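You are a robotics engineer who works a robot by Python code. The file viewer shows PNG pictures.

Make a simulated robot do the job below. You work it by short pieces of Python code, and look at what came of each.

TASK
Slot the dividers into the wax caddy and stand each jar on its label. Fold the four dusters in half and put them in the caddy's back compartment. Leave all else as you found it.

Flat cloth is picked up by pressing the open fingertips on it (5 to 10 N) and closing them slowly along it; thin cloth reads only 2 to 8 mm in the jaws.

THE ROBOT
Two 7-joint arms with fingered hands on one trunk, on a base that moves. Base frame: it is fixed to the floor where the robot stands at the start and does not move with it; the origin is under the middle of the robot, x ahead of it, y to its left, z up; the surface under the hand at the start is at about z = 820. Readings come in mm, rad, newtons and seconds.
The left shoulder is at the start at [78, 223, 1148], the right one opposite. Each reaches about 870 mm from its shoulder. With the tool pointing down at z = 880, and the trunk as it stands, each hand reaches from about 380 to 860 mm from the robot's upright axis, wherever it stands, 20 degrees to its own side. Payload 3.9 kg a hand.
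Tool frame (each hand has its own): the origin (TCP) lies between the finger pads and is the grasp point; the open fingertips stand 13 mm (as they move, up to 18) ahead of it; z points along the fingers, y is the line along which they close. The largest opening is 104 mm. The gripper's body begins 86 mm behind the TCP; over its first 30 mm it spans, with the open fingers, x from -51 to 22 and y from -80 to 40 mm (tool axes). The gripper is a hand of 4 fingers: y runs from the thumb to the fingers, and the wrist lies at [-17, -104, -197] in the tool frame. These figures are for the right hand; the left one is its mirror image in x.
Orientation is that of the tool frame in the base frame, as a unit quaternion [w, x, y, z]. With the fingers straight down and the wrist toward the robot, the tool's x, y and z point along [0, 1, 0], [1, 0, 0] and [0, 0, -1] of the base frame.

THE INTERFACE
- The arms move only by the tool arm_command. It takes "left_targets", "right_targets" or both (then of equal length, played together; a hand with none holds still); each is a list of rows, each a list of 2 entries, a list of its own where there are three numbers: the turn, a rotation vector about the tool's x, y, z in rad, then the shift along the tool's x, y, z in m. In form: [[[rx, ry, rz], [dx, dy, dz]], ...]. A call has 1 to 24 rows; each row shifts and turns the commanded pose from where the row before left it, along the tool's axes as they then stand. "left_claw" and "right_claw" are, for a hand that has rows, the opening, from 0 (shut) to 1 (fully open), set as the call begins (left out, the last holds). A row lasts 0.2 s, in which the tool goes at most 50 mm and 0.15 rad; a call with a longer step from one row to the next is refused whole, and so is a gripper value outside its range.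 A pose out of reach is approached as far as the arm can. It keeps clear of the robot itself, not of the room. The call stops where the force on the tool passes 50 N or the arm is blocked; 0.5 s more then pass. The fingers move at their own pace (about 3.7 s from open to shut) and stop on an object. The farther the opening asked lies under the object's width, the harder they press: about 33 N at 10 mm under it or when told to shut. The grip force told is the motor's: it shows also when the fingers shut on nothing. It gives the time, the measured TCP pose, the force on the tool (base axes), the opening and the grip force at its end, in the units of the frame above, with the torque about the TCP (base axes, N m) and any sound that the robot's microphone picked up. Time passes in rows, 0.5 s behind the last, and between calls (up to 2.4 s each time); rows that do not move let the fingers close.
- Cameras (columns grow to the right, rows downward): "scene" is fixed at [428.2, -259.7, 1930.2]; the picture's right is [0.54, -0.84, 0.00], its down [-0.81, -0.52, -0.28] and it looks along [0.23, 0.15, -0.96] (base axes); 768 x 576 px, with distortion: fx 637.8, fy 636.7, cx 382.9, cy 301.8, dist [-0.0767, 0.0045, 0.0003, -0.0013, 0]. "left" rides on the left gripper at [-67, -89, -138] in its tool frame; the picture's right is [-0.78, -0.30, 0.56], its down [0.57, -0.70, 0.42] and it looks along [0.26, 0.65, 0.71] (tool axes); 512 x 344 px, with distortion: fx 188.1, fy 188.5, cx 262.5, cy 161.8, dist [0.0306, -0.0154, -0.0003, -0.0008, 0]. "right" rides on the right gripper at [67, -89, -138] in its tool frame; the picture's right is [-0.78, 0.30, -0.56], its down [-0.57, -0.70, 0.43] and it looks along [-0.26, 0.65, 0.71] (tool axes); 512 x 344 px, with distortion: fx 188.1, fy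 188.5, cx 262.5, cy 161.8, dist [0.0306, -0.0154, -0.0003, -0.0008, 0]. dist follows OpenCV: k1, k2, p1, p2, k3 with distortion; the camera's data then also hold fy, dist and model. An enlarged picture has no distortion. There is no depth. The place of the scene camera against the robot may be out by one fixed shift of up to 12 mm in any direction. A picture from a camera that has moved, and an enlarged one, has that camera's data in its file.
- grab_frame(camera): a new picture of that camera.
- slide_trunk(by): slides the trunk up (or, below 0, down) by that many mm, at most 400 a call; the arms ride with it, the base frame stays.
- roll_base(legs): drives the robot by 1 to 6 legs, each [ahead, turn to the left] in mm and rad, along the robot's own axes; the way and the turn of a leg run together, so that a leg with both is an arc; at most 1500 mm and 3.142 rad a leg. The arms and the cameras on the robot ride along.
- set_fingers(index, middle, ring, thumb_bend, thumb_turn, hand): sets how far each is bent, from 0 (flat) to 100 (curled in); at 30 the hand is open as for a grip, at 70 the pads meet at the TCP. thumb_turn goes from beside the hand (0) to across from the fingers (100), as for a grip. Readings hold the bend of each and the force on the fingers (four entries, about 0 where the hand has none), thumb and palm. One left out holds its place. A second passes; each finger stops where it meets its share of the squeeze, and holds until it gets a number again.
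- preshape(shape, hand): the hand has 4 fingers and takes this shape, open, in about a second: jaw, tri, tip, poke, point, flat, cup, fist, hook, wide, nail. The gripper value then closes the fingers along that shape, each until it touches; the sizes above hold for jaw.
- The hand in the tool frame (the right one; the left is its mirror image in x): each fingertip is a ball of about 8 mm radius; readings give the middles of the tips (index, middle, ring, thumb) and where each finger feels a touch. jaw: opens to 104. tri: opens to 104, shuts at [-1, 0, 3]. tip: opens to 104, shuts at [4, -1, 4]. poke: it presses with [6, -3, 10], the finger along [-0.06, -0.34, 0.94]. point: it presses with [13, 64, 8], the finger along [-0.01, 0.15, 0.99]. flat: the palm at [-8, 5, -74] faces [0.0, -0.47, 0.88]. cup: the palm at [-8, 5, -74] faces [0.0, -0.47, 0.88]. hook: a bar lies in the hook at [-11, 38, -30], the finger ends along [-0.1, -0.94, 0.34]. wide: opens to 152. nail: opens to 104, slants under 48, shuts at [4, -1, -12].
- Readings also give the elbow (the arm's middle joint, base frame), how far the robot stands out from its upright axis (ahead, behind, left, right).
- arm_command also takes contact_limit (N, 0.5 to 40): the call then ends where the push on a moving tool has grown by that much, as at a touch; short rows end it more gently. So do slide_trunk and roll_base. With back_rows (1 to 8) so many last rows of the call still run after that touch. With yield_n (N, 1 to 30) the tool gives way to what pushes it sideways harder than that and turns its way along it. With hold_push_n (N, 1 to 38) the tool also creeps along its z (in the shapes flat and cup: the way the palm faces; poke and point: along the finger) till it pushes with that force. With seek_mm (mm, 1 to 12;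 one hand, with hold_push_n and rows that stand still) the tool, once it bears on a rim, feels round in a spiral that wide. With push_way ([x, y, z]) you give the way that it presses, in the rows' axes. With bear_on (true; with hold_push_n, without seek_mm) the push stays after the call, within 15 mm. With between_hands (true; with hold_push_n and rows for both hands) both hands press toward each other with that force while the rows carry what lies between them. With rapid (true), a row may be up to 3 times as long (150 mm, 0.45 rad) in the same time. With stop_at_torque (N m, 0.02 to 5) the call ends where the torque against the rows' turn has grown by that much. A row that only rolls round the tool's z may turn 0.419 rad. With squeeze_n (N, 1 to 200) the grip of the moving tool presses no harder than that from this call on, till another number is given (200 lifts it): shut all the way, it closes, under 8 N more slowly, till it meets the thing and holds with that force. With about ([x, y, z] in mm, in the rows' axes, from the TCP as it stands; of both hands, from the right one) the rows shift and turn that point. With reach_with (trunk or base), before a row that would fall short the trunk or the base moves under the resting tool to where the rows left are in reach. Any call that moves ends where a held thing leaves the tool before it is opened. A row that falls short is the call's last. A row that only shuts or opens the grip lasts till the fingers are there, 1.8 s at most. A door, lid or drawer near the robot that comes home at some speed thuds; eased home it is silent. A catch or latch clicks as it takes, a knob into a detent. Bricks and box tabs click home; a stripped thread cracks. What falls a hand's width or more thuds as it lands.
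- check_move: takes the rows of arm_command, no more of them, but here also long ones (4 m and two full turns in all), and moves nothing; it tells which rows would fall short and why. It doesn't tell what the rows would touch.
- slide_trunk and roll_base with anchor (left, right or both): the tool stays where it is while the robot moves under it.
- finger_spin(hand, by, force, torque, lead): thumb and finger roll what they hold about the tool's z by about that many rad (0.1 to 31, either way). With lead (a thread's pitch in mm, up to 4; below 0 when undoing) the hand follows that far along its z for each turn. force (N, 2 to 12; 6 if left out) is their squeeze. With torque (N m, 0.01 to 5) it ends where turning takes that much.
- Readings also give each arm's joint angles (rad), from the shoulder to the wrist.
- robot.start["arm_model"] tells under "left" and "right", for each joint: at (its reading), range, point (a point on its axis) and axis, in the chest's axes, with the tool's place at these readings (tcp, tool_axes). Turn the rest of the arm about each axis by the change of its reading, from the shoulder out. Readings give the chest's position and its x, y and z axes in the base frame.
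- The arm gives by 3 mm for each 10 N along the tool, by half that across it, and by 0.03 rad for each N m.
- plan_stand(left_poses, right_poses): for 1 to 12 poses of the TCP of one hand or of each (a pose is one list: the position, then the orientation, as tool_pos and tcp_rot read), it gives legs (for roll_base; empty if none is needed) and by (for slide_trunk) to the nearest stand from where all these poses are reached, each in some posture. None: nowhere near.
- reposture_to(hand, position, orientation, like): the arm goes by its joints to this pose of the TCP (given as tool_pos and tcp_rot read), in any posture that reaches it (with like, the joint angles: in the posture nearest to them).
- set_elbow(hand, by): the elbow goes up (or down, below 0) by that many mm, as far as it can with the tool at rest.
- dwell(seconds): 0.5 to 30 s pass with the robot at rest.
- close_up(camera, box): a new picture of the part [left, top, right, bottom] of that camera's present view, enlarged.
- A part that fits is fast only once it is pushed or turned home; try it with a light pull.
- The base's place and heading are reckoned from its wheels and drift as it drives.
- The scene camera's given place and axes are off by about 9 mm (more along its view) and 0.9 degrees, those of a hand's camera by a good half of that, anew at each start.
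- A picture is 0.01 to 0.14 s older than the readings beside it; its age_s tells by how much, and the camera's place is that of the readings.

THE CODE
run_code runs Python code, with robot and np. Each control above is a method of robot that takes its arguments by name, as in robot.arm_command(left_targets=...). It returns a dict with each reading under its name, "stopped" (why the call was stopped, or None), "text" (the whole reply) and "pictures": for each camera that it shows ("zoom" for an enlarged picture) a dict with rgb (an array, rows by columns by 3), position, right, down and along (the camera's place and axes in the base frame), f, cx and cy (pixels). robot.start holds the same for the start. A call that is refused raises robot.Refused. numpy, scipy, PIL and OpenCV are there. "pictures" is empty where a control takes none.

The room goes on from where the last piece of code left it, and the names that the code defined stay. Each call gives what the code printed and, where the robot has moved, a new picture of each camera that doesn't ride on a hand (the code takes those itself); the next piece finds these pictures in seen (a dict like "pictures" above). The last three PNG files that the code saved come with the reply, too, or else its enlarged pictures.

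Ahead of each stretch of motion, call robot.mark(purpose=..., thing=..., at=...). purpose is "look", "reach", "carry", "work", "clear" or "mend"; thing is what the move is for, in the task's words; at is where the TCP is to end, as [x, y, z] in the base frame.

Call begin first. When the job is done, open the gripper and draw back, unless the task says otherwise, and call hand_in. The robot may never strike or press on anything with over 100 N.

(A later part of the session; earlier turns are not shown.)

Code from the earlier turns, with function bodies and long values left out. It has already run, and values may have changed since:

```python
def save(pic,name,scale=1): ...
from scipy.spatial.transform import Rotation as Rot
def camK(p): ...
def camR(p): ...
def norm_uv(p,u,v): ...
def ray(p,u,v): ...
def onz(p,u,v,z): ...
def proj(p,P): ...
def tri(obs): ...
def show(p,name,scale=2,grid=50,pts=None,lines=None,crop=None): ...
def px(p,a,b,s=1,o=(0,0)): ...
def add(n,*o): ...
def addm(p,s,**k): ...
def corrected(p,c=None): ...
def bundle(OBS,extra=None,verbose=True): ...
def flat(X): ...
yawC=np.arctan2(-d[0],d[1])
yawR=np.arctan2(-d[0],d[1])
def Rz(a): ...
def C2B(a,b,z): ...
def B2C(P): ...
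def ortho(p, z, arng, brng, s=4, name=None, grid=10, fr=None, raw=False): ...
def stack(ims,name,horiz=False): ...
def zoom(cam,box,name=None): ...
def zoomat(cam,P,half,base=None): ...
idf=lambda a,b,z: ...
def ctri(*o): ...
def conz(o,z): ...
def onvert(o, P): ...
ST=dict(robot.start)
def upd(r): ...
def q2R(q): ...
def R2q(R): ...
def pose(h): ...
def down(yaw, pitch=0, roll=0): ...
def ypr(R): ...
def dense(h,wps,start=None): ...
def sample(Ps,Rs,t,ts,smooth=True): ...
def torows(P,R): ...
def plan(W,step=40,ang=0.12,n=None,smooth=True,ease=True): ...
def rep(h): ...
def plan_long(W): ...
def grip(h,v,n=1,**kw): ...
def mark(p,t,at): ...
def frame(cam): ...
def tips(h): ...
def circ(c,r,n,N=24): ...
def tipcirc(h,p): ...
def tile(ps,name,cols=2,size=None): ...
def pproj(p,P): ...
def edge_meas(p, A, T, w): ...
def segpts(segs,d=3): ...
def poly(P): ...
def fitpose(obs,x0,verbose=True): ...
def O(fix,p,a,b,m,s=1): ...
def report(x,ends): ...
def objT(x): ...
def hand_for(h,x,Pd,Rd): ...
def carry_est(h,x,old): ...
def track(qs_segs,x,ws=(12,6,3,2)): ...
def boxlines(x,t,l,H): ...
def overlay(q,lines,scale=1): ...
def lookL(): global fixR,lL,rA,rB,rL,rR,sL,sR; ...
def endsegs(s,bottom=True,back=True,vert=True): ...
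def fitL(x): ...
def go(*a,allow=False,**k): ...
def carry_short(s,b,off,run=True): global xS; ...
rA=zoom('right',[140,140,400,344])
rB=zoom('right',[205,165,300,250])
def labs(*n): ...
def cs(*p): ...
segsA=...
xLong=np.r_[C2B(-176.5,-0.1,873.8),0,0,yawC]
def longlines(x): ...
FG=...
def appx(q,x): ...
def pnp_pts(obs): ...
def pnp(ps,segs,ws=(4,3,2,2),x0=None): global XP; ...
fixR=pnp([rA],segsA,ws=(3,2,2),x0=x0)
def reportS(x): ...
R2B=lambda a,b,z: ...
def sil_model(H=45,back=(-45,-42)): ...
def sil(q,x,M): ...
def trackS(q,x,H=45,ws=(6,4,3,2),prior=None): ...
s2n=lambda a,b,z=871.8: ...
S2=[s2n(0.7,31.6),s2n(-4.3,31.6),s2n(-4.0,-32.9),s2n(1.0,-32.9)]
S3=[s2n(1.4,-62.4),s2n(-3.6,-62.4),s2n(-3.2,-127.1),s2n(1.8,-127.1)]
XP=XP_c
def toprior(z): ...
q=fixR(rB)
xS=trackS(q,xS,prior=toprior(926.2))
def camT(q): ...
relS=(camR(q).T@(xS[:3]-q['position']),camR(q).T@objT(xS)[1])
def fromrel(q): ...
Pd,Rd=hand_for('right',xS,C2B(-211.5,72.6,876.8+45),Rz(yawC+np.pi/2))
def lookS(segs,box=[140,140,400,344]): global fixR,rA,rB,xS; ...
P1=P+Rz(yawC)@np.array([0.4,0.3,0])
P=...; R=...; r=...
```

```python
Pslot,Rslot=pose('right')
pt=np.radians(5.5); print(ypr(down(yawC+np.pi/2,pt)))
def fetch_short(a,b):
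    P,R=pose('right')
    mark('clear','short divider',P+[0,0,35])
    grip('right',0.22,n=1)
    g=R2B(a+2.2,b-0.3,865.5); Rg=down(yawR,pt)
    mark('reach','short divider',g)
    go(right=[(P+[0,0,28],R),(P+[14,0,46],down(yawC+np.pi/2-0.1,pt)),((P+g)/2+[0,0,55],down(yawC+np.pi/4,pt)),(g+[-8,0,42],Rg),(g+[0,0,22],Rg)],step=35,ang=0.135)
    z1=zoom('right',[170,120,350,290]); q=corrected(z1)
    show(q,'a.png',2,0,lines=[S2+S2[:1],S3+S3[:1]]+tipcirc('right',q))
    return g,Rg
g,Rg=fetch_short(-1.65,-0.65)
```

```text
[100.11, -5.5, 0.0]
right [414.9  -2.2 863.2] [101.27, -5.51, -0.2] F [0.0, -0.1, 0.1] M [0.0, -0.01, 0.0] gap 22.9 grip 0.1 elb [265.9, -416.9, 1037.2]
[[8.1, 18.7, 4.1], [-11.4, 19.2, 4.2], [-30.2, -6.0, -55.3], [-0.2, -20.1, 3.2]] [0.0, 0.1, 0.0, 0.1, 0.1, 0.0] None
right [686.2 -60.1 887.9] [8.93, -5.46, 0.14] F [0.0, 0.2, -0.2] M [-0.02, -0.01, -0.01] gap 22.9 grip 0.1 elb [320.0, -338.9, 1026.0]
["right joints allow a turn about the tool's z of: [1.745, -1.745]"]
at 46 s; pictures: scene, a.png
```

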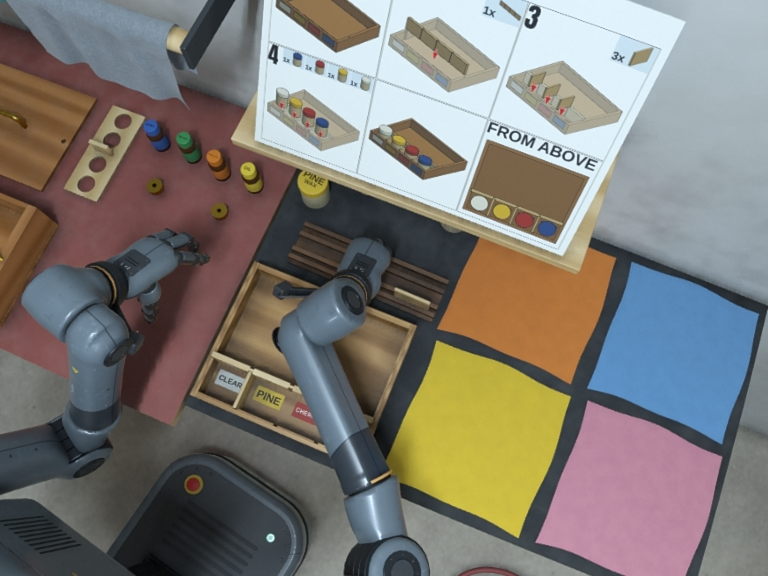

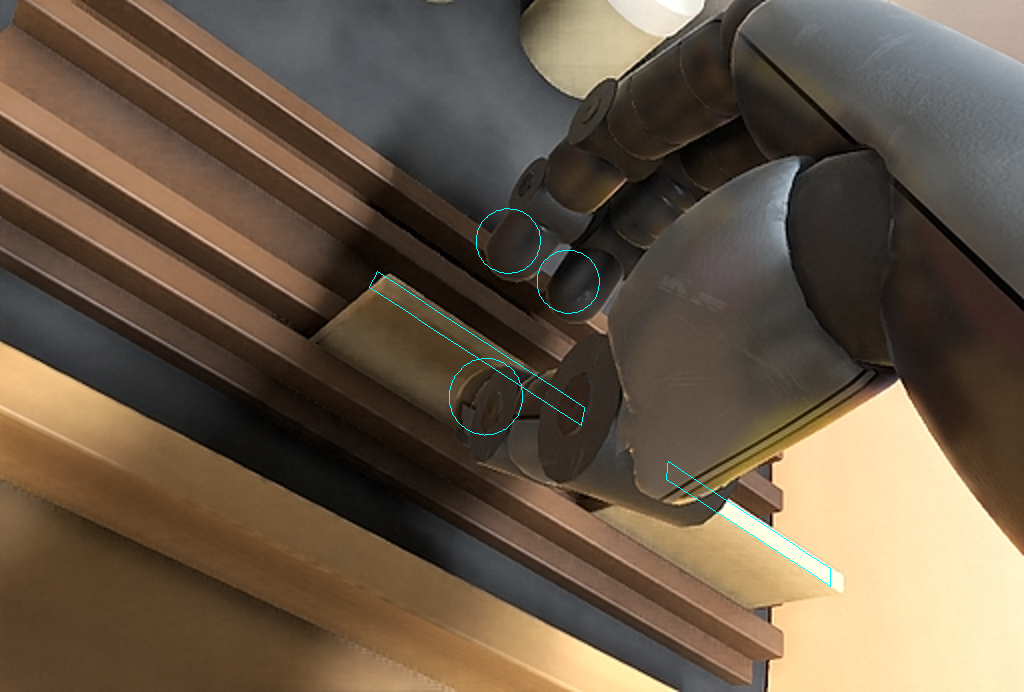

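```python
def take_short(g,Rg,b,segs):
    global xS,relS
    go(right=[(g,Rg)],step=12)
    grip('right',0.0,n=2,squeeze_n=15)
    if not(ST['right_grip_force']>8 and ST['right_finger_gap']>1): print('no grip?');return
    P0,R0_=pose('right')
    Pd=Pslot+Rz(yawC)@np.array([0,b-72.5,0]);Pd[2]=914.5;Rd=Rslot
    y0=yawR;y1=yawC+np.pi/2
    W=[(P0+[0,0,28],R0_),(P0+[-8,-2,55],down(y0+.05,pt)),((P0+Pd)/2+[0,0,48],down((y0+y1)/2,pt)),(Pd+[8,0,10],Rd),(Pd,Rd)]
    r=go(right=W,check=True)
    if 'every row is in reach' not in r['text']: return
    mark('carry','short divider',Pd)
    go(right=W,step=32,ang=0.135); print(ST['right_fingertips'],ST['right_finger forces'])
    lookS(segs)
    q=fixR(rB);xS=trackS(q,fromrel(q),ws=(12,8,4,3,2));reportS(xS)
    show(q,'b.png',2.5,0,pts=sil(q,xS,sil_model())[0][::3],lines=longlines(xLong)+FG)
segsB=labs('CH','EB')+cs((-252.1,100,864.3),(-251.9,-90,864.3))+cs((-241.9,66,864.3),(-241.8,20,864.3))+cs((-241.8,-4,864.3),(-241.7,-68,864.3))+cs((-241.7,-77,864.3),(-241.7,-110,864.3))+cs((0,70,864.3),(0,-70,864.3))+cs((-10,70,864.3),(-10,-70,864.3))
take_short(g,Rg,0,segsB)
```

```text
right [685.8 -61.6 865.2] [7.88, -5.52, -0.06] F [-0.1, 0.0, 0.1] M [-0.01, -0.01, 0.01] gap 22.9 grip 0.0 elb [314.8, -337.1, 1015.9]
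["right joints allow a turn about the tool's z of: [1.745, -1.745]"]
right [685.9 -61.4 865.2] [8.04, -5.45, 0.02] F [0.0, 0.0, 0.0] M [0.02, 0.01, 0.04] gap 2.2 grip 15.5 elb [314.8, -337.1, 1015.9]
[[7.7, 5.7, 3.3], [-10.9, 6.1, 2.9], [-29.5, -6.4, -60.9], [-0.4, -10.7, 2.5]] [6.2, 6.3, 0.0, 0.0, 12.8, 0.0] None
20 rows: every row is in reach
right fingertips at the last pose, as now bent (base frame): [[419.0, -69.0, 911.0], [437.0, -66.0, 911.0], [459.0, -81.0, 974.0], [430.0, -85.0, 911.0]]
right [427.2 -74.3 913.8] [101.63, -5.48, -0.44] F [0.1, 0.2, -0.2] M [-0.02, 0.02, 0.03] gap 2.2 grip 15.4 elb [234.9, -453.8, 1064.0]
["right joints allow a turn about the tool's z of: [0.873, -2.793]"]
[[7.9, 7.0, 3.8], [-10.9, 6.1, 2.5], [-29.7, -3.9, -64.5], [0.0, -10.1, 2.4]] [7.4, 6.2, 0.0, 0.0, 13.5, 0.0]
pnp [-5.5 -1.8 -0.7] [0.3 0.3 0.1] n 393 med 0.24
yaw, about a, about b [ 0.2 -0.1  0.1] [array([-244.1,   -1.7,  879.8]), array([-179.7,   -1.4,  879.6]), array([-244. ,   -1.7,  924.8]), array([-179.6,   -1.5,  924.6])]
in tool [ -2.6  -0.4 -11.7]
med by edge [0.0, -0.08, 0.02, 0.51, -0.22] 0.11
yaw, about a, about b [-0.9  0.3 -1.4] [array([-244.4,   -1.2,  878.9]), array([-180.1,   -2.2,  880.5]), array([-245.5,   -1. ,  923.9]), array([-181.2,   -2. ,  925.5])]
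in tool [ -1.   -0.2 -11.7]
med by edge [0.0, 0.0, -0.03, -0.69, -0.05] 0.03
yaw, about a, about b [-0.7 -0.3 -1.2] [array([-245. ,   -2.3,  880.6]), array([-180.6,   -3.1,  881.9]), array([-245.9,   -2.5,  925.6]), array([-181.5,   -3.3,  926.9])]
in tool [ -0.6  -1.5 -13.3]
at 53 s; pictures: scene, a.png, b.png
```

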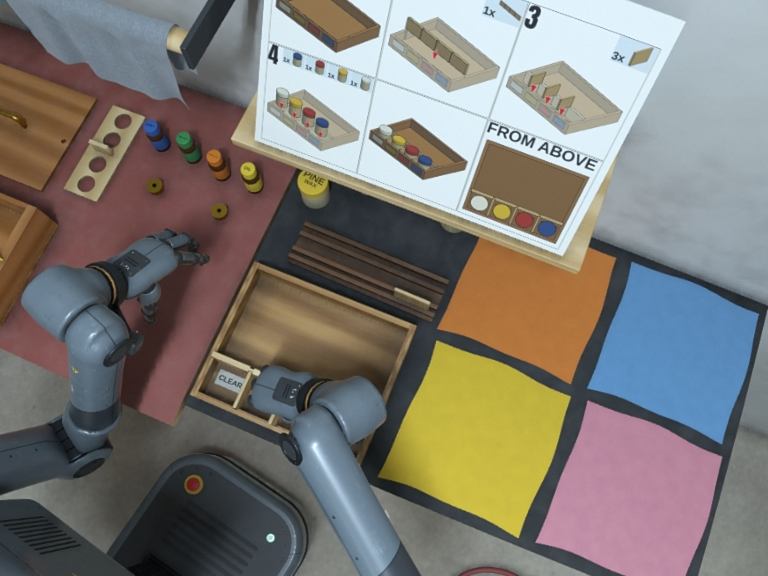

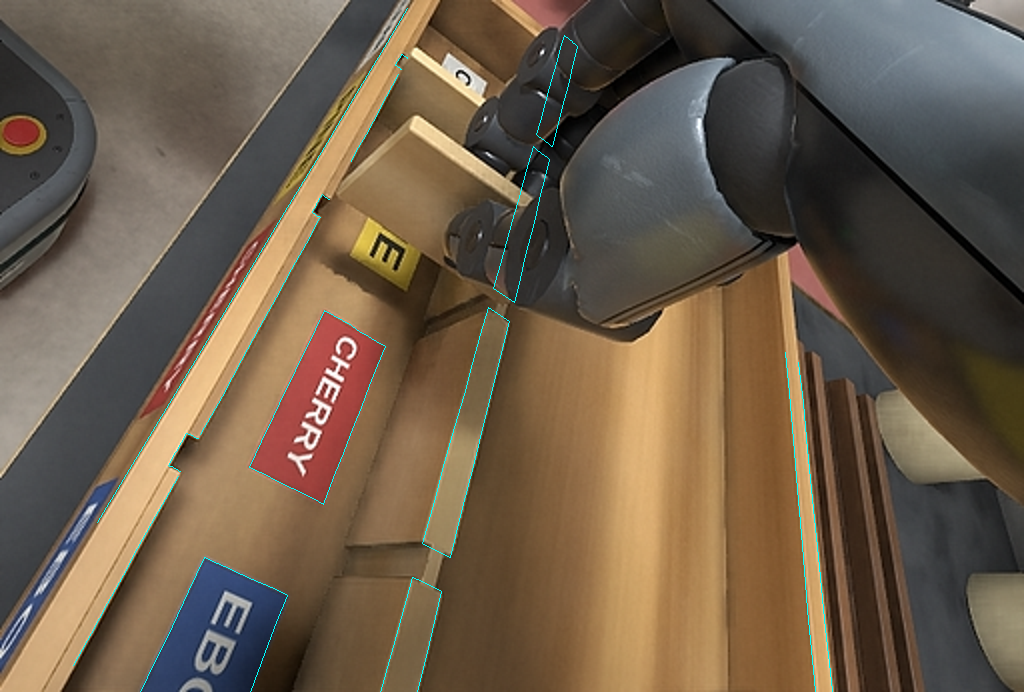

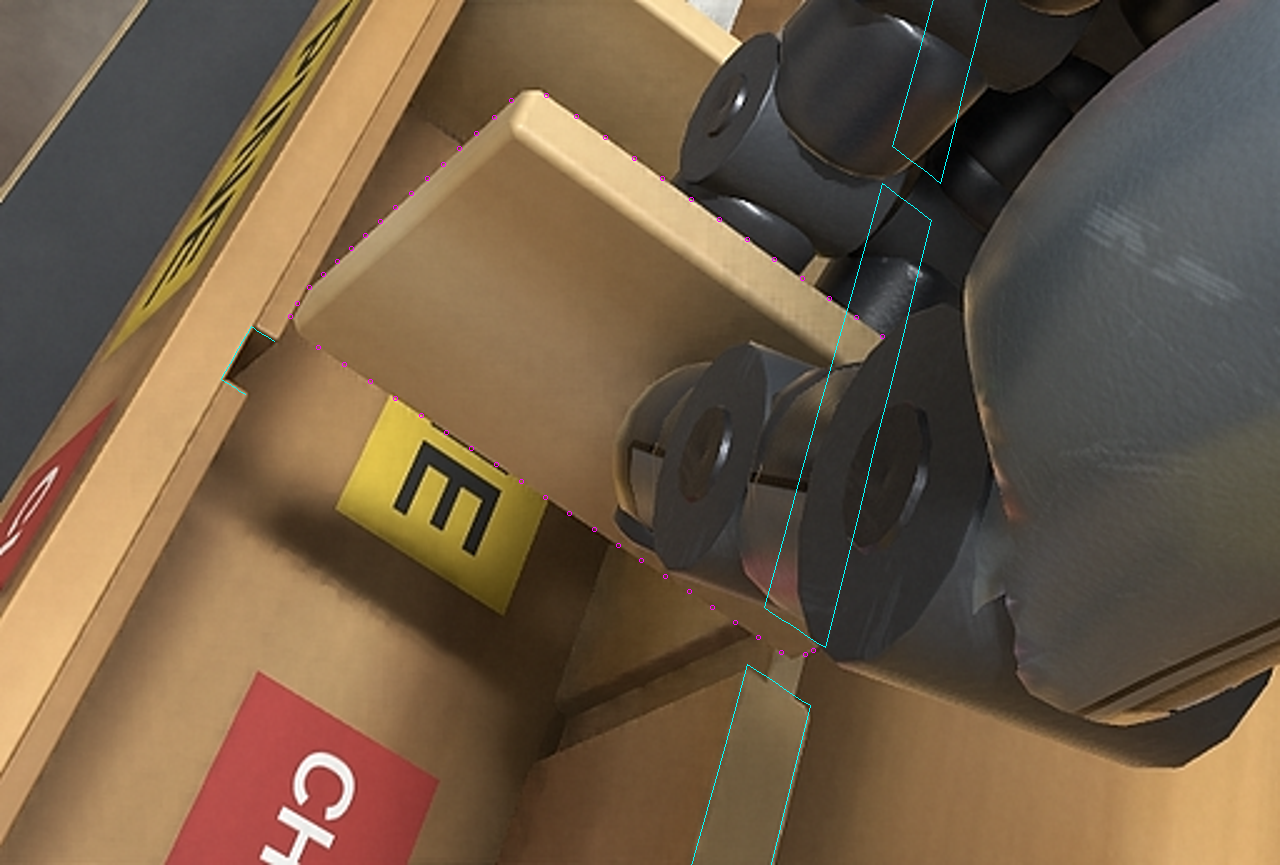

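```python
q=fixR(rB);xa=fromrel(q);xa=trackS(q,xa,prior=toprior(xa[2]),ws=(3,2));xS=(xa+xS)/2
def setrel(q):
    global relS
    relS=(camR(q).T@(xS[:3]-q['position']),camR(q).T@objT(xS)[1])
setrel(q)
Pd,Rd=hand_for('right',xS,C2B(-211.5,-0.1,876.5+45),Rz(yawC+np.pi/2))
mark('carry','short divider',Pd)
go(right=[(Pd,Rd)],n=2); print(Pd,ypr(Rd))
lookS(segsB)
```

```text
med by edge [0.0, -0.08, 0.02, 0.51, -0.22] 0.11
right [429.2 -71.  909.7] [102.03, -5.62, 0.79] F [0.0, 0.1, 0.0] M [-0.02, -0.01, 0.01] gap 2.2 grip 14.7 elb [240.1, -450.1, 1061.1]
["right joints allow a turn about the tool's z of: [1.92, -2.793]"]
[428.5 -71.9 909.7] [102.3, -5.57, 0.86]
pnp [-5.5 -1.9 -0.7] [0.4 0.3 0.1] n 385 med 0.24
yaw, about a, about b [-0.3 -0.1 -0.1] [array([-243. ,    1. ,  876.4]), array([-178.6,    0.7,  876.6]), array([-243.1,    0.9,  921.4]), array([-178.7,    0.6,  921.6])]
in tool [ -0.6  -0.7 -12.7]
med by edge [0.0, -0.01, -0.02, 0.34, 0.04] 0.02
yaw, about a, about b [-0.3 -0.1 -0.2] [array([-243. ,    1. ,  876.4]), array([-178.6,    0.7,  876.6]), array([-243.1,    0.9,  921.4]), array([-178.7,    0.6,  921.6])]
in tool [ -0.6  -0.7 -12.7]
at 54 s; pictures: scene, a.png, b.png
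```

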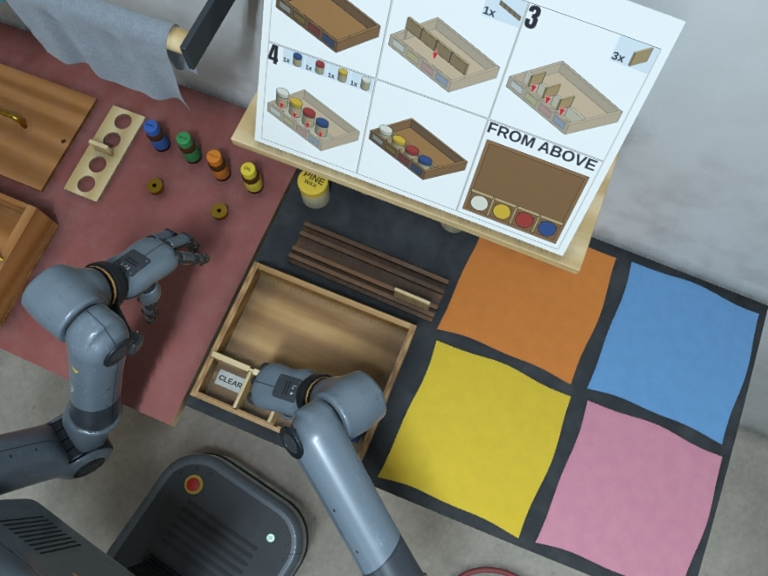

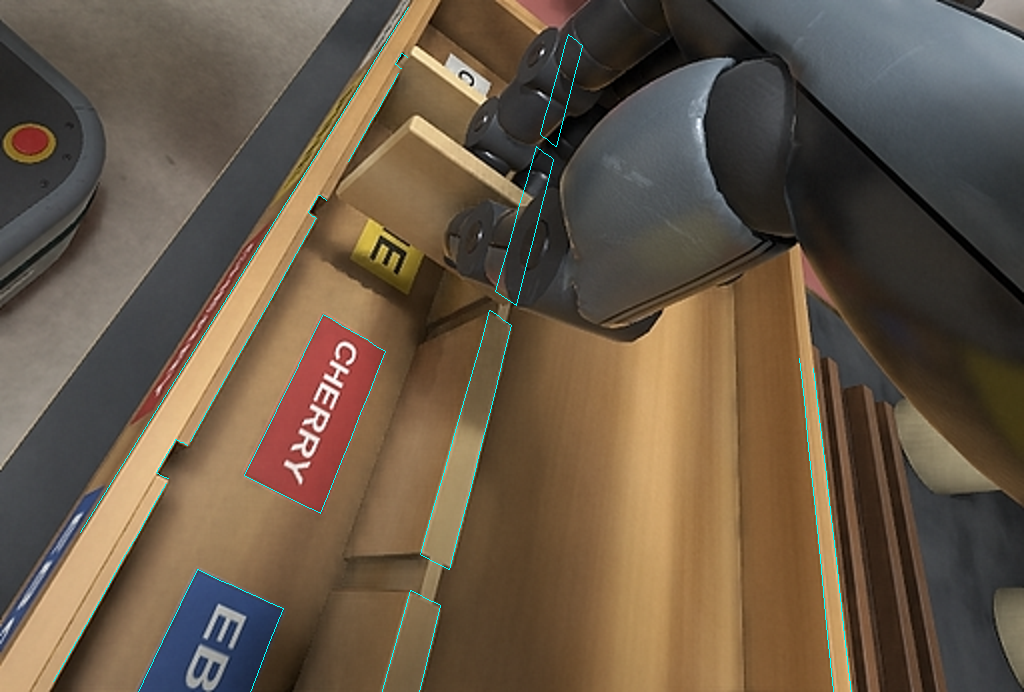

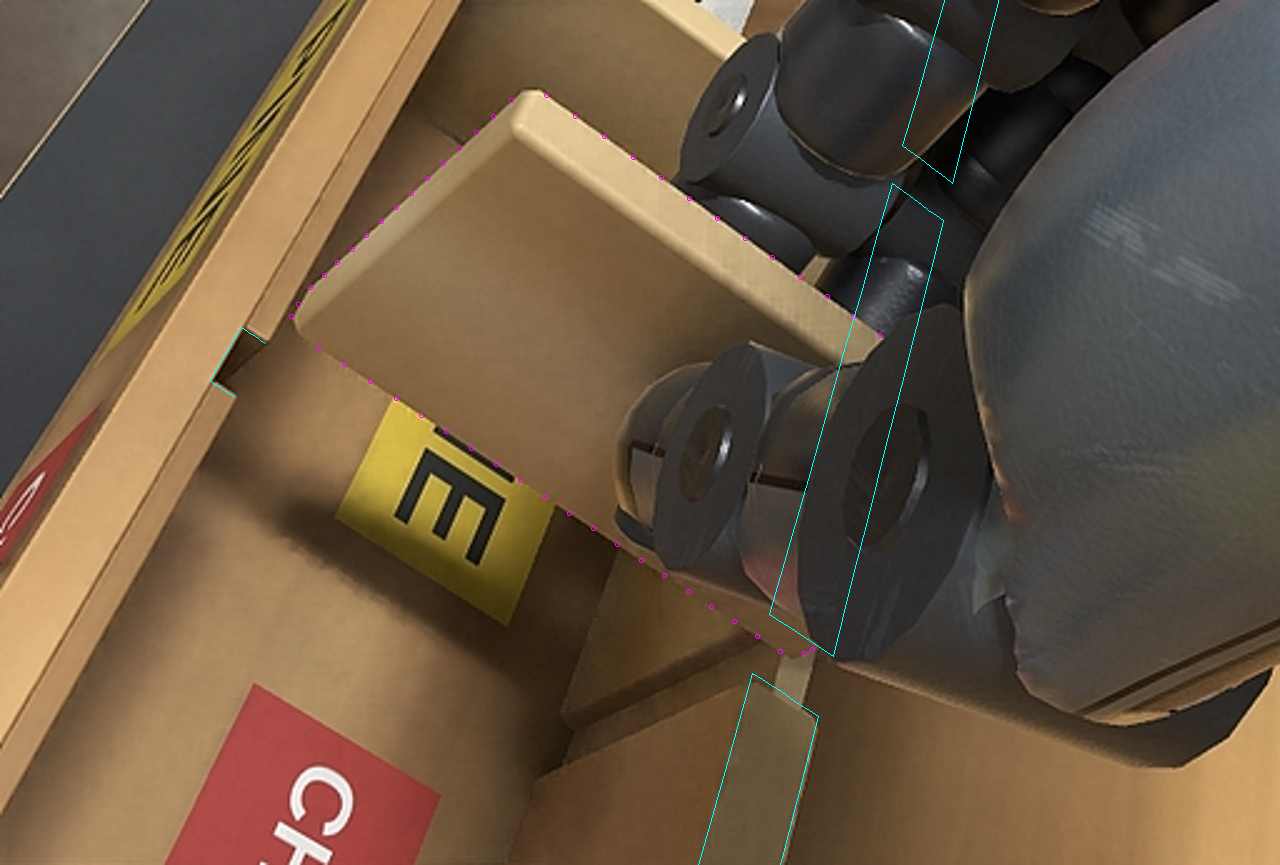

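```python
def insert_short(b,segs):
    c=B2C(objT(xS)[0]+objT(xS)[1]@np.array([0,0,-45.]))
    P,R=pose('right');P1=P+Rz(yawC)@np.array([-211.7-c[0],b-c[1],0])
    mark('work','short divider',P1-[0,0,c[2]-828.8])
    r=go(right=[(P1-[0,0,0.3],R),(P1-[0,0,c[2]-860],R)],step=2,smooth=False,ease=False,contact_limit=2.5)
    if not r['stopped']:
        P,R=pose('right')
        r=go(right=[(P-[0,0,35],R)],step=4.5,smooth=False,ease=False,contact_limit=5)
    lookS(segs)
insert_short(-0.15,segsB)
```

```text
STOPPED stopped in row 9 (right hand): the force on the tool changed by as much as was asked; the commanded pose now lies on the row's line, as far along as the tool got
right [428.  -72.9 898.3] [101.92, -5.62, 0.8] F [0.6, 0.3, 0.5] M [0.0, 0.0, 0.0] gap 1.9 grip 14.8 elb [237.0, -449.8, 1055.9]
["right joints allow a turn about the tool's z of: [2.094, -2.793]", "stopped in row 9 (right hand): the force on the tool changed by as much as was asked; the commanded pose now lies on the row's line, as far along as the tool got"]
pnp [-5.5 -1.8 -0.7] [0.3 0.4 0.1] n 379 med 0.25
yaw, about a, about b [-0.3 -0.  -0.1] [array([-244.6,   -0.8,  865.1]), array([-180.2,   -1.1,  865.1]), array([-244.6,   -0.8,  910.1]), array([-180.2,   -1.1,  910.1])]
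in tool [ -0.5  -0.8 -12.6]
med by edge [-0.01, -0.02, 0.01, 0.31, -0.03] 0.03
yaw, about a, about b [0.4 0.  1.5] [array([-245.3,   -1.1,  866. ]), array([-180.9,   -0.6,  864.3]), array([-244.1,   -1. ,  911. ]), array([-179.7,   -0.6,  909.3])]
in tool [ -1.1  -0.7 -12.6]
at 56 s; pictures: scene, a.png, b.png
```

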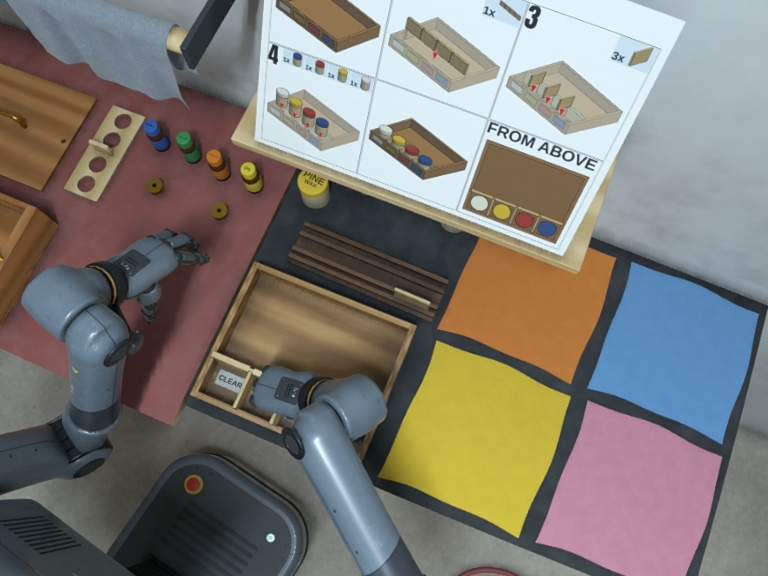

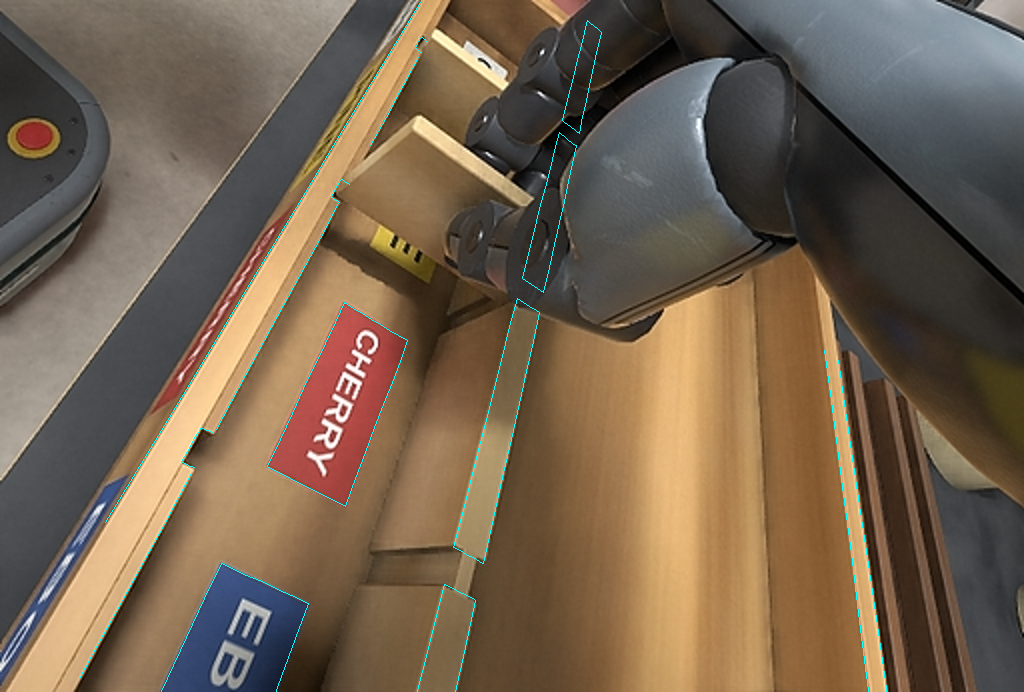

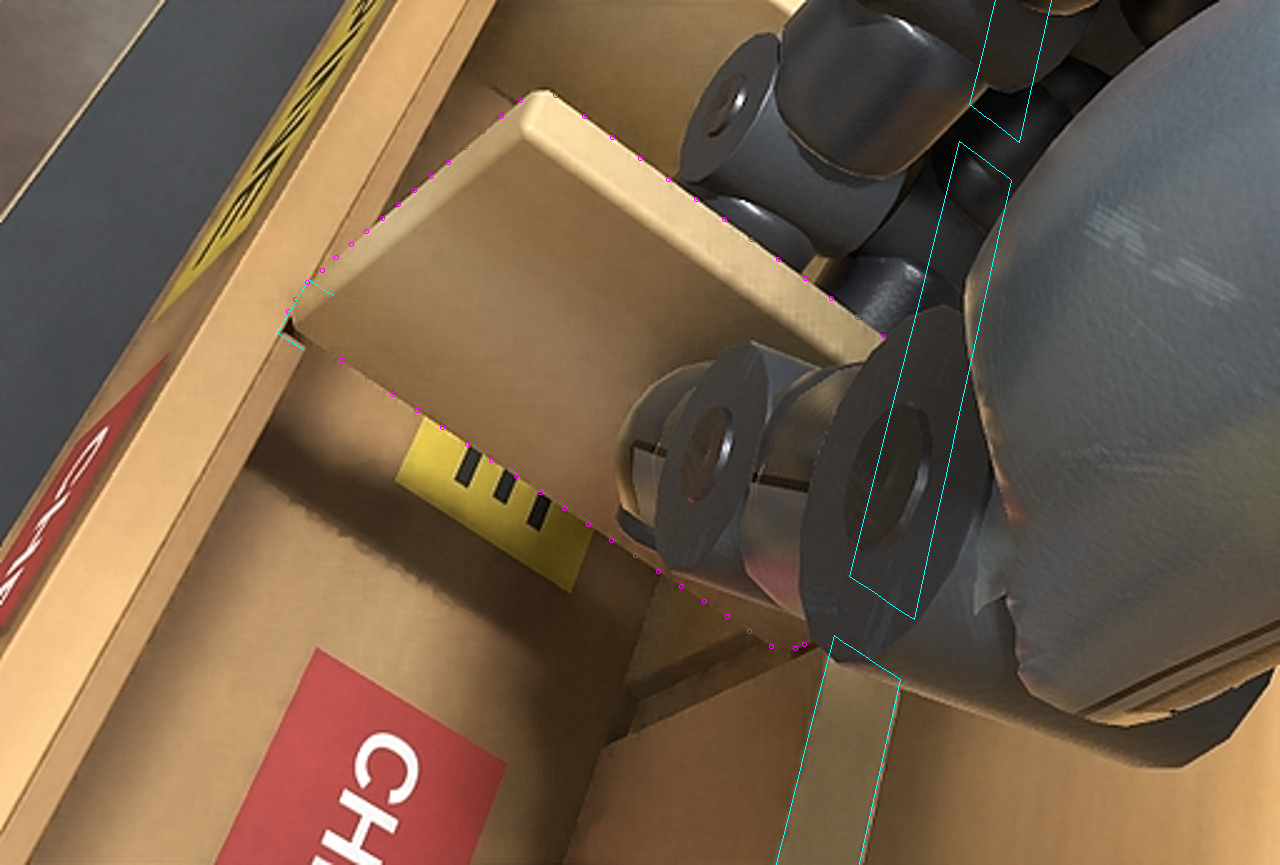

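```python
setrel(fixR(rB))
Pd,Rd=hand_for('right',xS,C2B(-211.9,-0.8,866.8+45),Rz(yawC+np.pi/2))
mark('mend','short divider',Pd)
P,R=pose('right');print(Pd-P,ypr(Rd))
go(right=[(Pd,Rd)],n=2)
lookS(segsB)
```

```text
[0.3 0.  1.8] [101.66, -5.62, -0.73]
right [428.4 -72.5 900.1] [101.52, -5.59, -0.56] F [-0.1, 0.1, -0.3] M [0.0, -0.01, 0.01] gap 1.9 grip 15.3 elb [234.2, -453.1, 1057.1]
["right joints allow a turn about the tool's z of: [2.094, -2.793]"]
pnp [-5.3 -1.5 -0.7] [0.3 0.4 0.1] n 382 med 0.24
yaw, about a, about b [-0.1  0.1  0.1] [array([-243.9,   -0.3,  866.6]), array([-179.5,   -0.4,  866.5]), array([-243.8,   -0.2,  911.6]), array([-179.4,   -0.4,  911.5])]
in tool [ -1.1  -0.7 -12.3]
med by edge [0.0, -0.02, 0.02, 0.48, 0.27] 0.02
yaw, about a, about b [ 0.1  0.4 -0. ] [array([-243.8,   -0.7,  866.6]), array([-179.4,   -0.5,  866.6]), array([-243.9,   -0.4,  911.6]), array([-179.5,   -0.2,  911.6])]
in tool [ -1.   -0.7 -12.3]
at 57 s; pictures: scene, a.png, b.png
```

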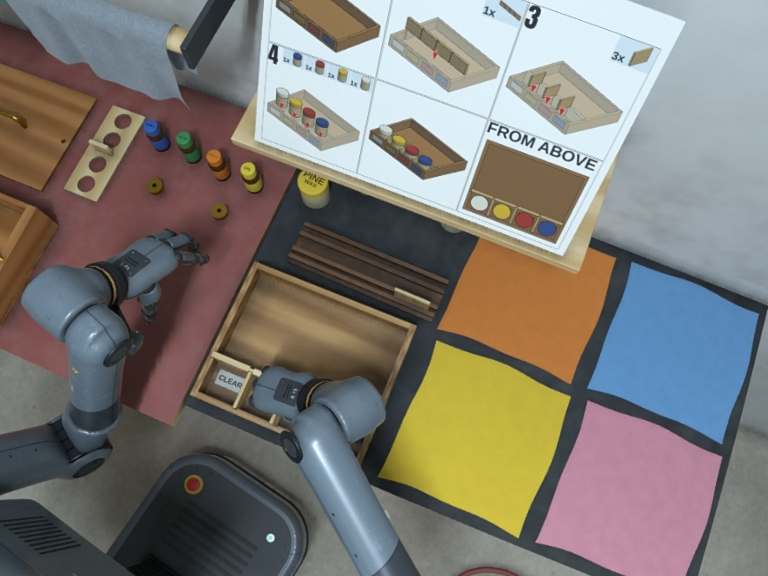

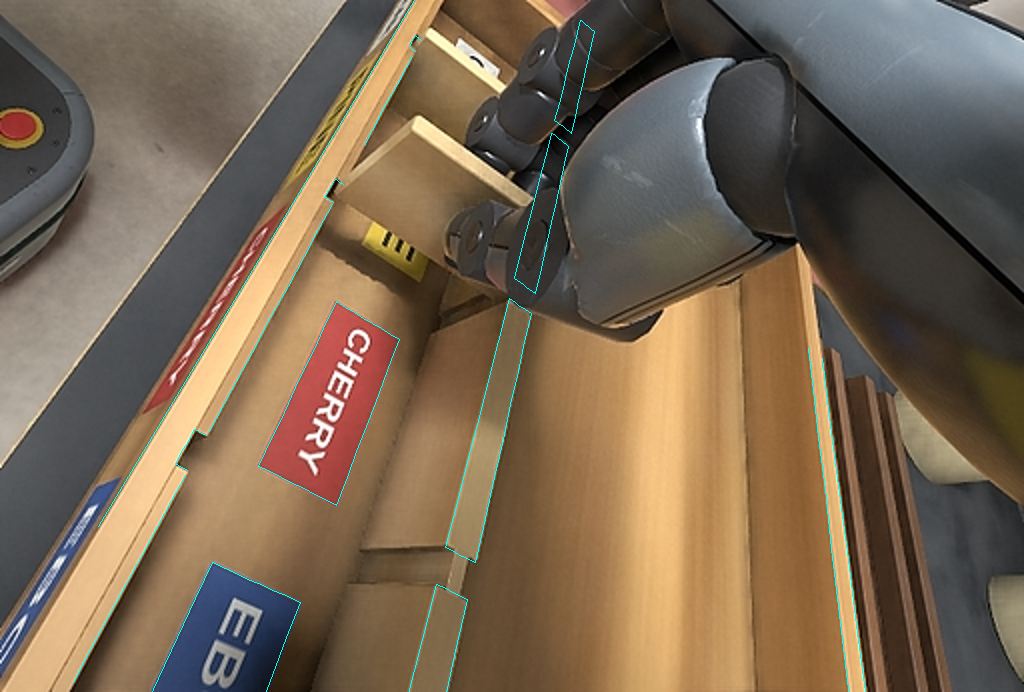

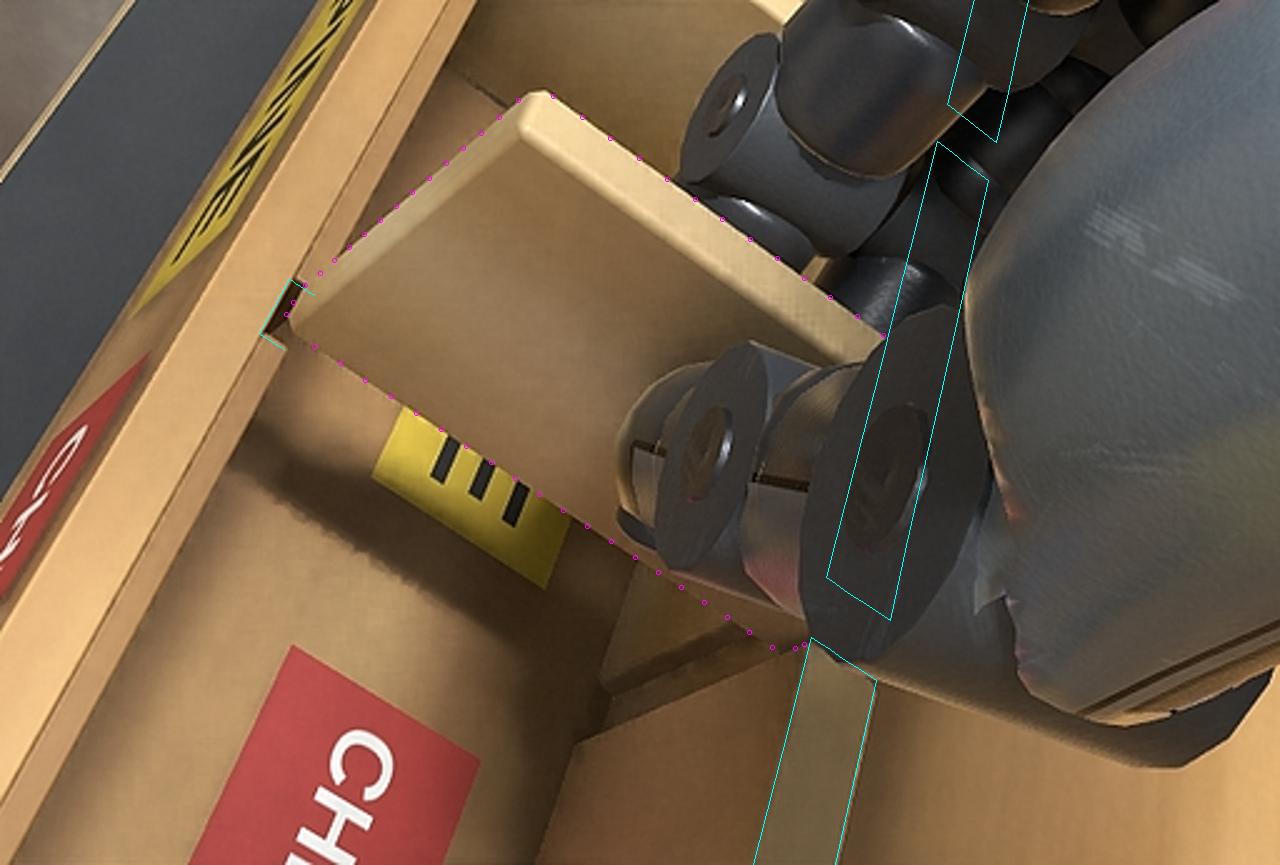

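```python
P,R=pose('right')
mark('work','short divider',P-[0,0,37])
r=go(right=[(P-[0,0,6],R)],step=2,smooth=False,ease=False,contact_limit=2.5)
if not r['stopped']:
    P,R=pose('right')
    r=go(right=[(P-[0,0,35],R)],step=4.5,smooth=False,ease=False,contact_limit=5)
lookS(segsB)
```

```text
right [428.2 -72.8 893.6] [101.63, -5.59, -0.57] F [-0.1, 0.2, 0.2] M [-0.04, -0.03, 0.01] gap 1.9 grip 15.6 elb [232.0, -451.9, 1055.1]
["right joints allow a turn about the tool's z of: [2.094, -2.793]"]
STOPPED stopped in row 8 (right hand): the force on the tool changed by as much as was asked; the commanded pose now lies on the row's line, as far along as the tool got
right [428.8 -72.6 862.9] [101.63, -5.59, -0.57] F [-0.1, -0.5, 1.4] M [-0.02, 0.0, 0.02] gap 1.9 grip 14.8 elb [228.9, -449.1, 1043.0]
["right joints allow a turn about the tool's z of: [2.269, -2.793]", "stopped in row 8 (right hand): the force on the tool changed by as much as was asked; the commanded pose now lies on the row's line, as far along as the tool got"]
pnp [-5.9 -1.8 -0.7] [0.3 0.4 0.1] n 337 med 0.24
yaw, about a, about b [-0.2  0.1  0.1] [array([-244.2,   -0.6,  829.8]), array([-179.8,   -0.8,  829.6]), array([-244.1,   -0.5,  874.8]), array([-179.7,   -0.7,  874.6])]
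in tool [ -1.   -0.7 -12.6]
med by edge [0.0, -0.05, 0.02, -0.65, -0.32] 0.17
yaw, about a, about b [0.5 0.9 0.4] [array([-244.5,   -1.4,  830. ]), array([-180.1,   -0.8,  829.5]), array([-244.1,   -0.7,  875. ]), array([-179.7,   -0.1,  874.5])]
in tool [ -1.   -0.5 -12.6]
at 60 s; pictures: scene, a.png, b.png
```

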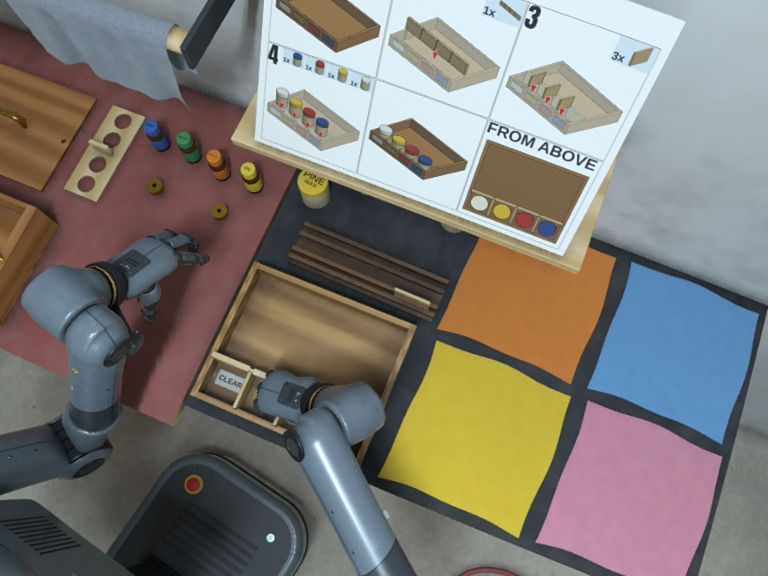

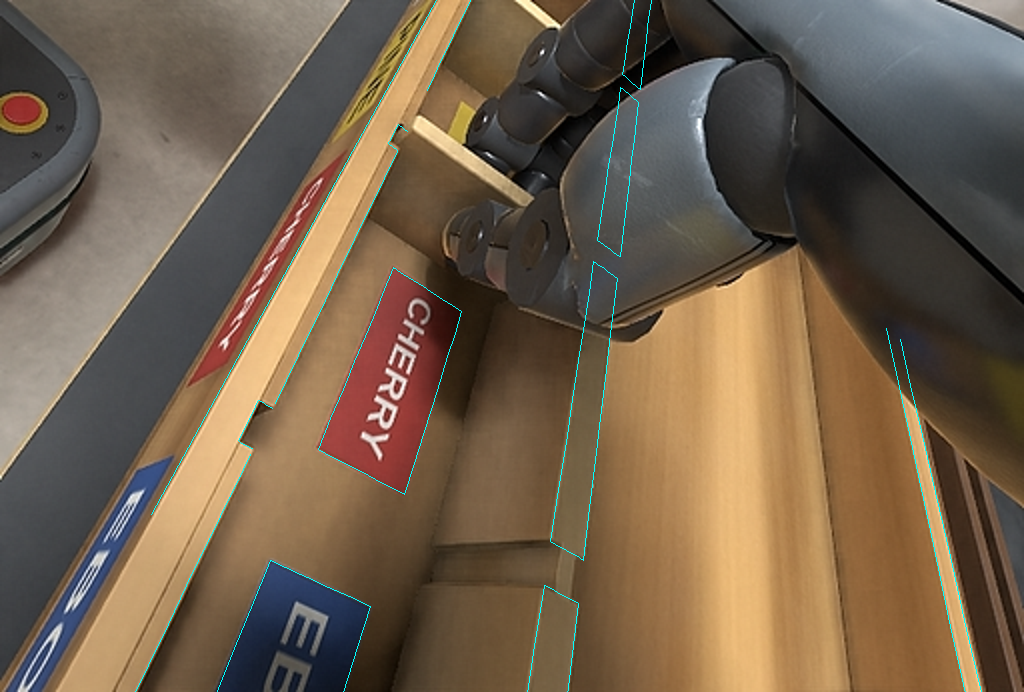

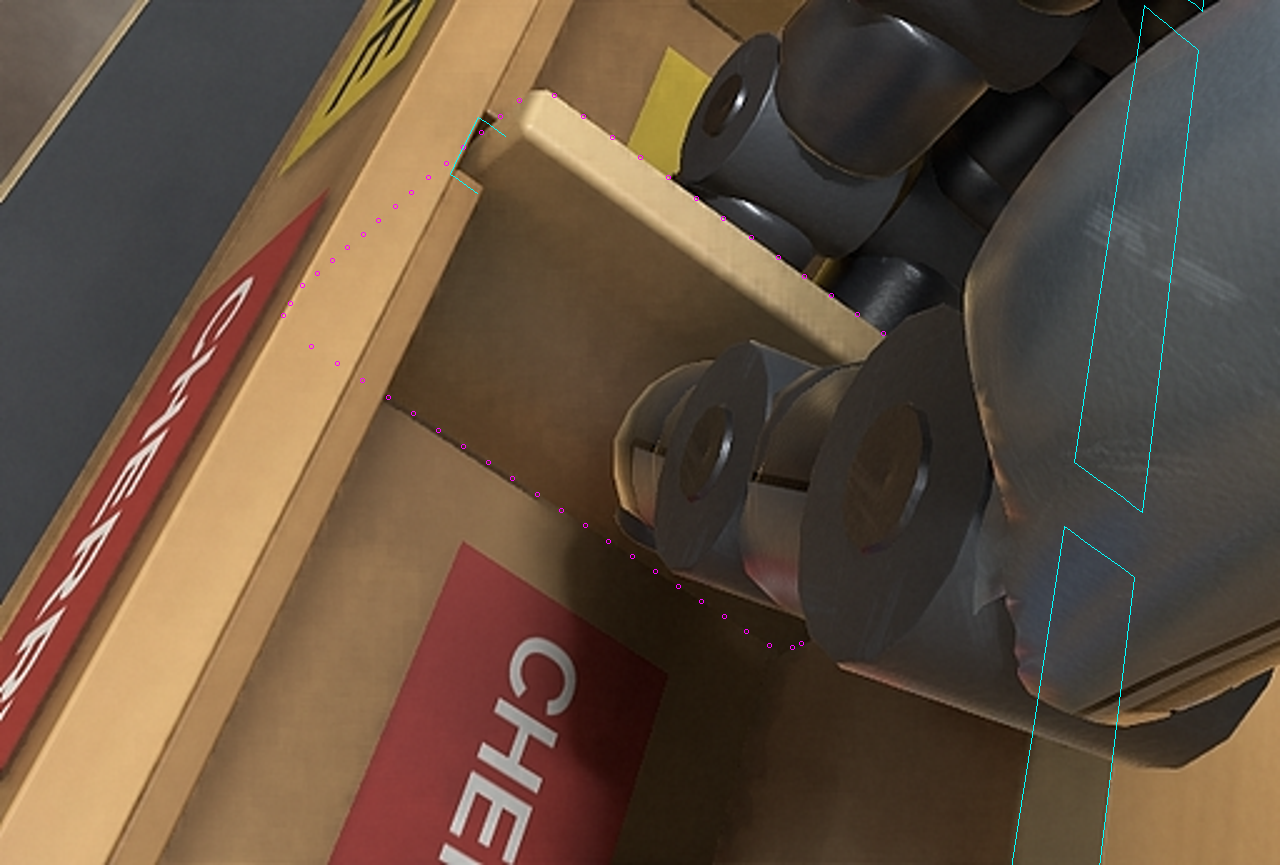

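```python
P,R=pose('right');Pslot=P+Rz(yawC)@np.array([0.3,72.5+0.4,0]);Rslot=R
g,Rg=fetch_short(-0.9,-94.75)
```

```text
right [429.  -72.4 862.4] [101.63, -5.59, -0.57] F [-0.1, 0.1, 0.3] M [-0.04, -0.02, 0.01] gap 20.1 grip 0.1 elb [229.1, -448.9, 1041.8]
[[7.9, 18.5, 3.7], [-10.5, 19.0, 3.9], [-30.1, -7.0, -54.5], [-0.2, -20.3, 2.6]] [0.0, 0.0, 0.0, 0.1, 0.0, 0.0] None
right [ 700.1 -153.9  888. ] [8.78, -5.36, -0.09] F [-0.5, -0.2, -0.1] M [0.03, -0.07, 0.01] gap 20.1 grip 0.0 elb [293.9, -385.1, 1032.1]
["right joints allow a turn about the tool's z of: [1.92, -1.745]"]
at 66 s; pictures: scene, a.png
```

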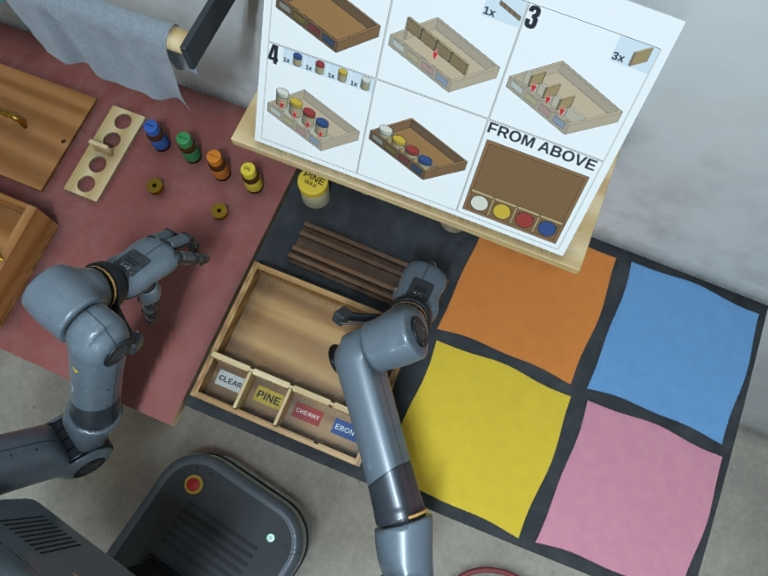

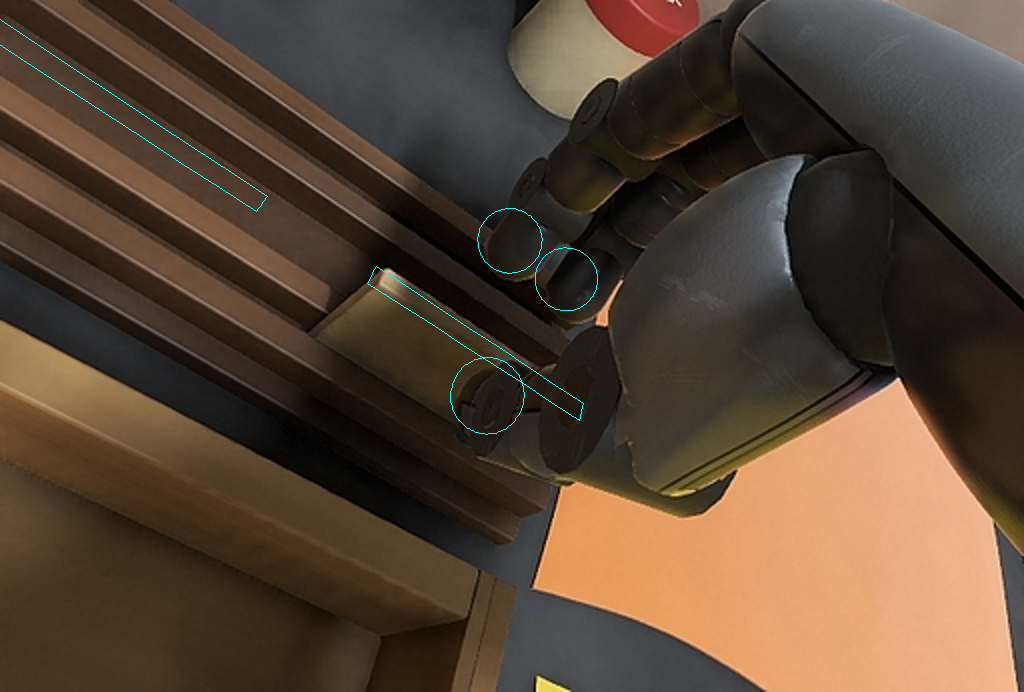

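```python
segsC=labs('EB')+cs((-252.0,30,864.3),(-251.7,-150,864.3))+cs((-241.8,-6,864.3),(-241.7,-50,864.3))+cs((-241.7,-77,864.3),(-241.6,-140,864.3))+cs((-241,-142.5,864.3),(-184,-142.5,864.3))+cs((-250,-152.3,864.3),(-10,-152.1,864.3))+cs((0,-10,864.3),(0,-150,864.3))+cs((-168,-142.5,864.3),(-12,-142.5,864.3))
take_short(g,Rg,-72.5,segsC)
```

```text
right [ 700.2 -155.3  865.5] [8.29, -5.44, -0.15] F [0.0, 0.2, 0.2] M [-0.04, 0.02, 0.0] gap 20.1 grip 0.1 elb [290.0, -381.9, 1022.1]
["right joints allow a turn about the tool's z of: [1.92, -1.571]"]
right [ 700.  -155.3  865.6] [8.37, -5.43, -0.15] F [-0.7, 0.1, 0.0] M [-0.04, 0.03, 0.02] gap 0.0 grip 14.5 elb [290.0, -381.9, 1022.1]
[[8.1, 8.5, 4.2], [-11.5, 8.6, 3.7], [-30.2, -7.3, -60.6], [0.2, -8.5, 3.6]] [7.0, 7.8, 0.0, 0.1, 15.7, 0.1] None
no grip?
at 69 s; pictures: scene
```

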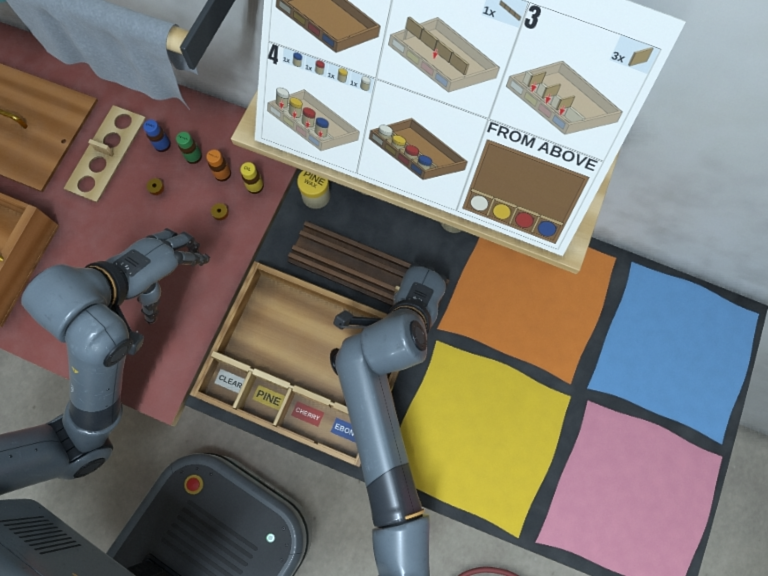

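```python
z1=zoom('right',[205,165,300,250]); show(z1,'a.png',2,0)
```

```text
at 69 s; pictures: a.png
```

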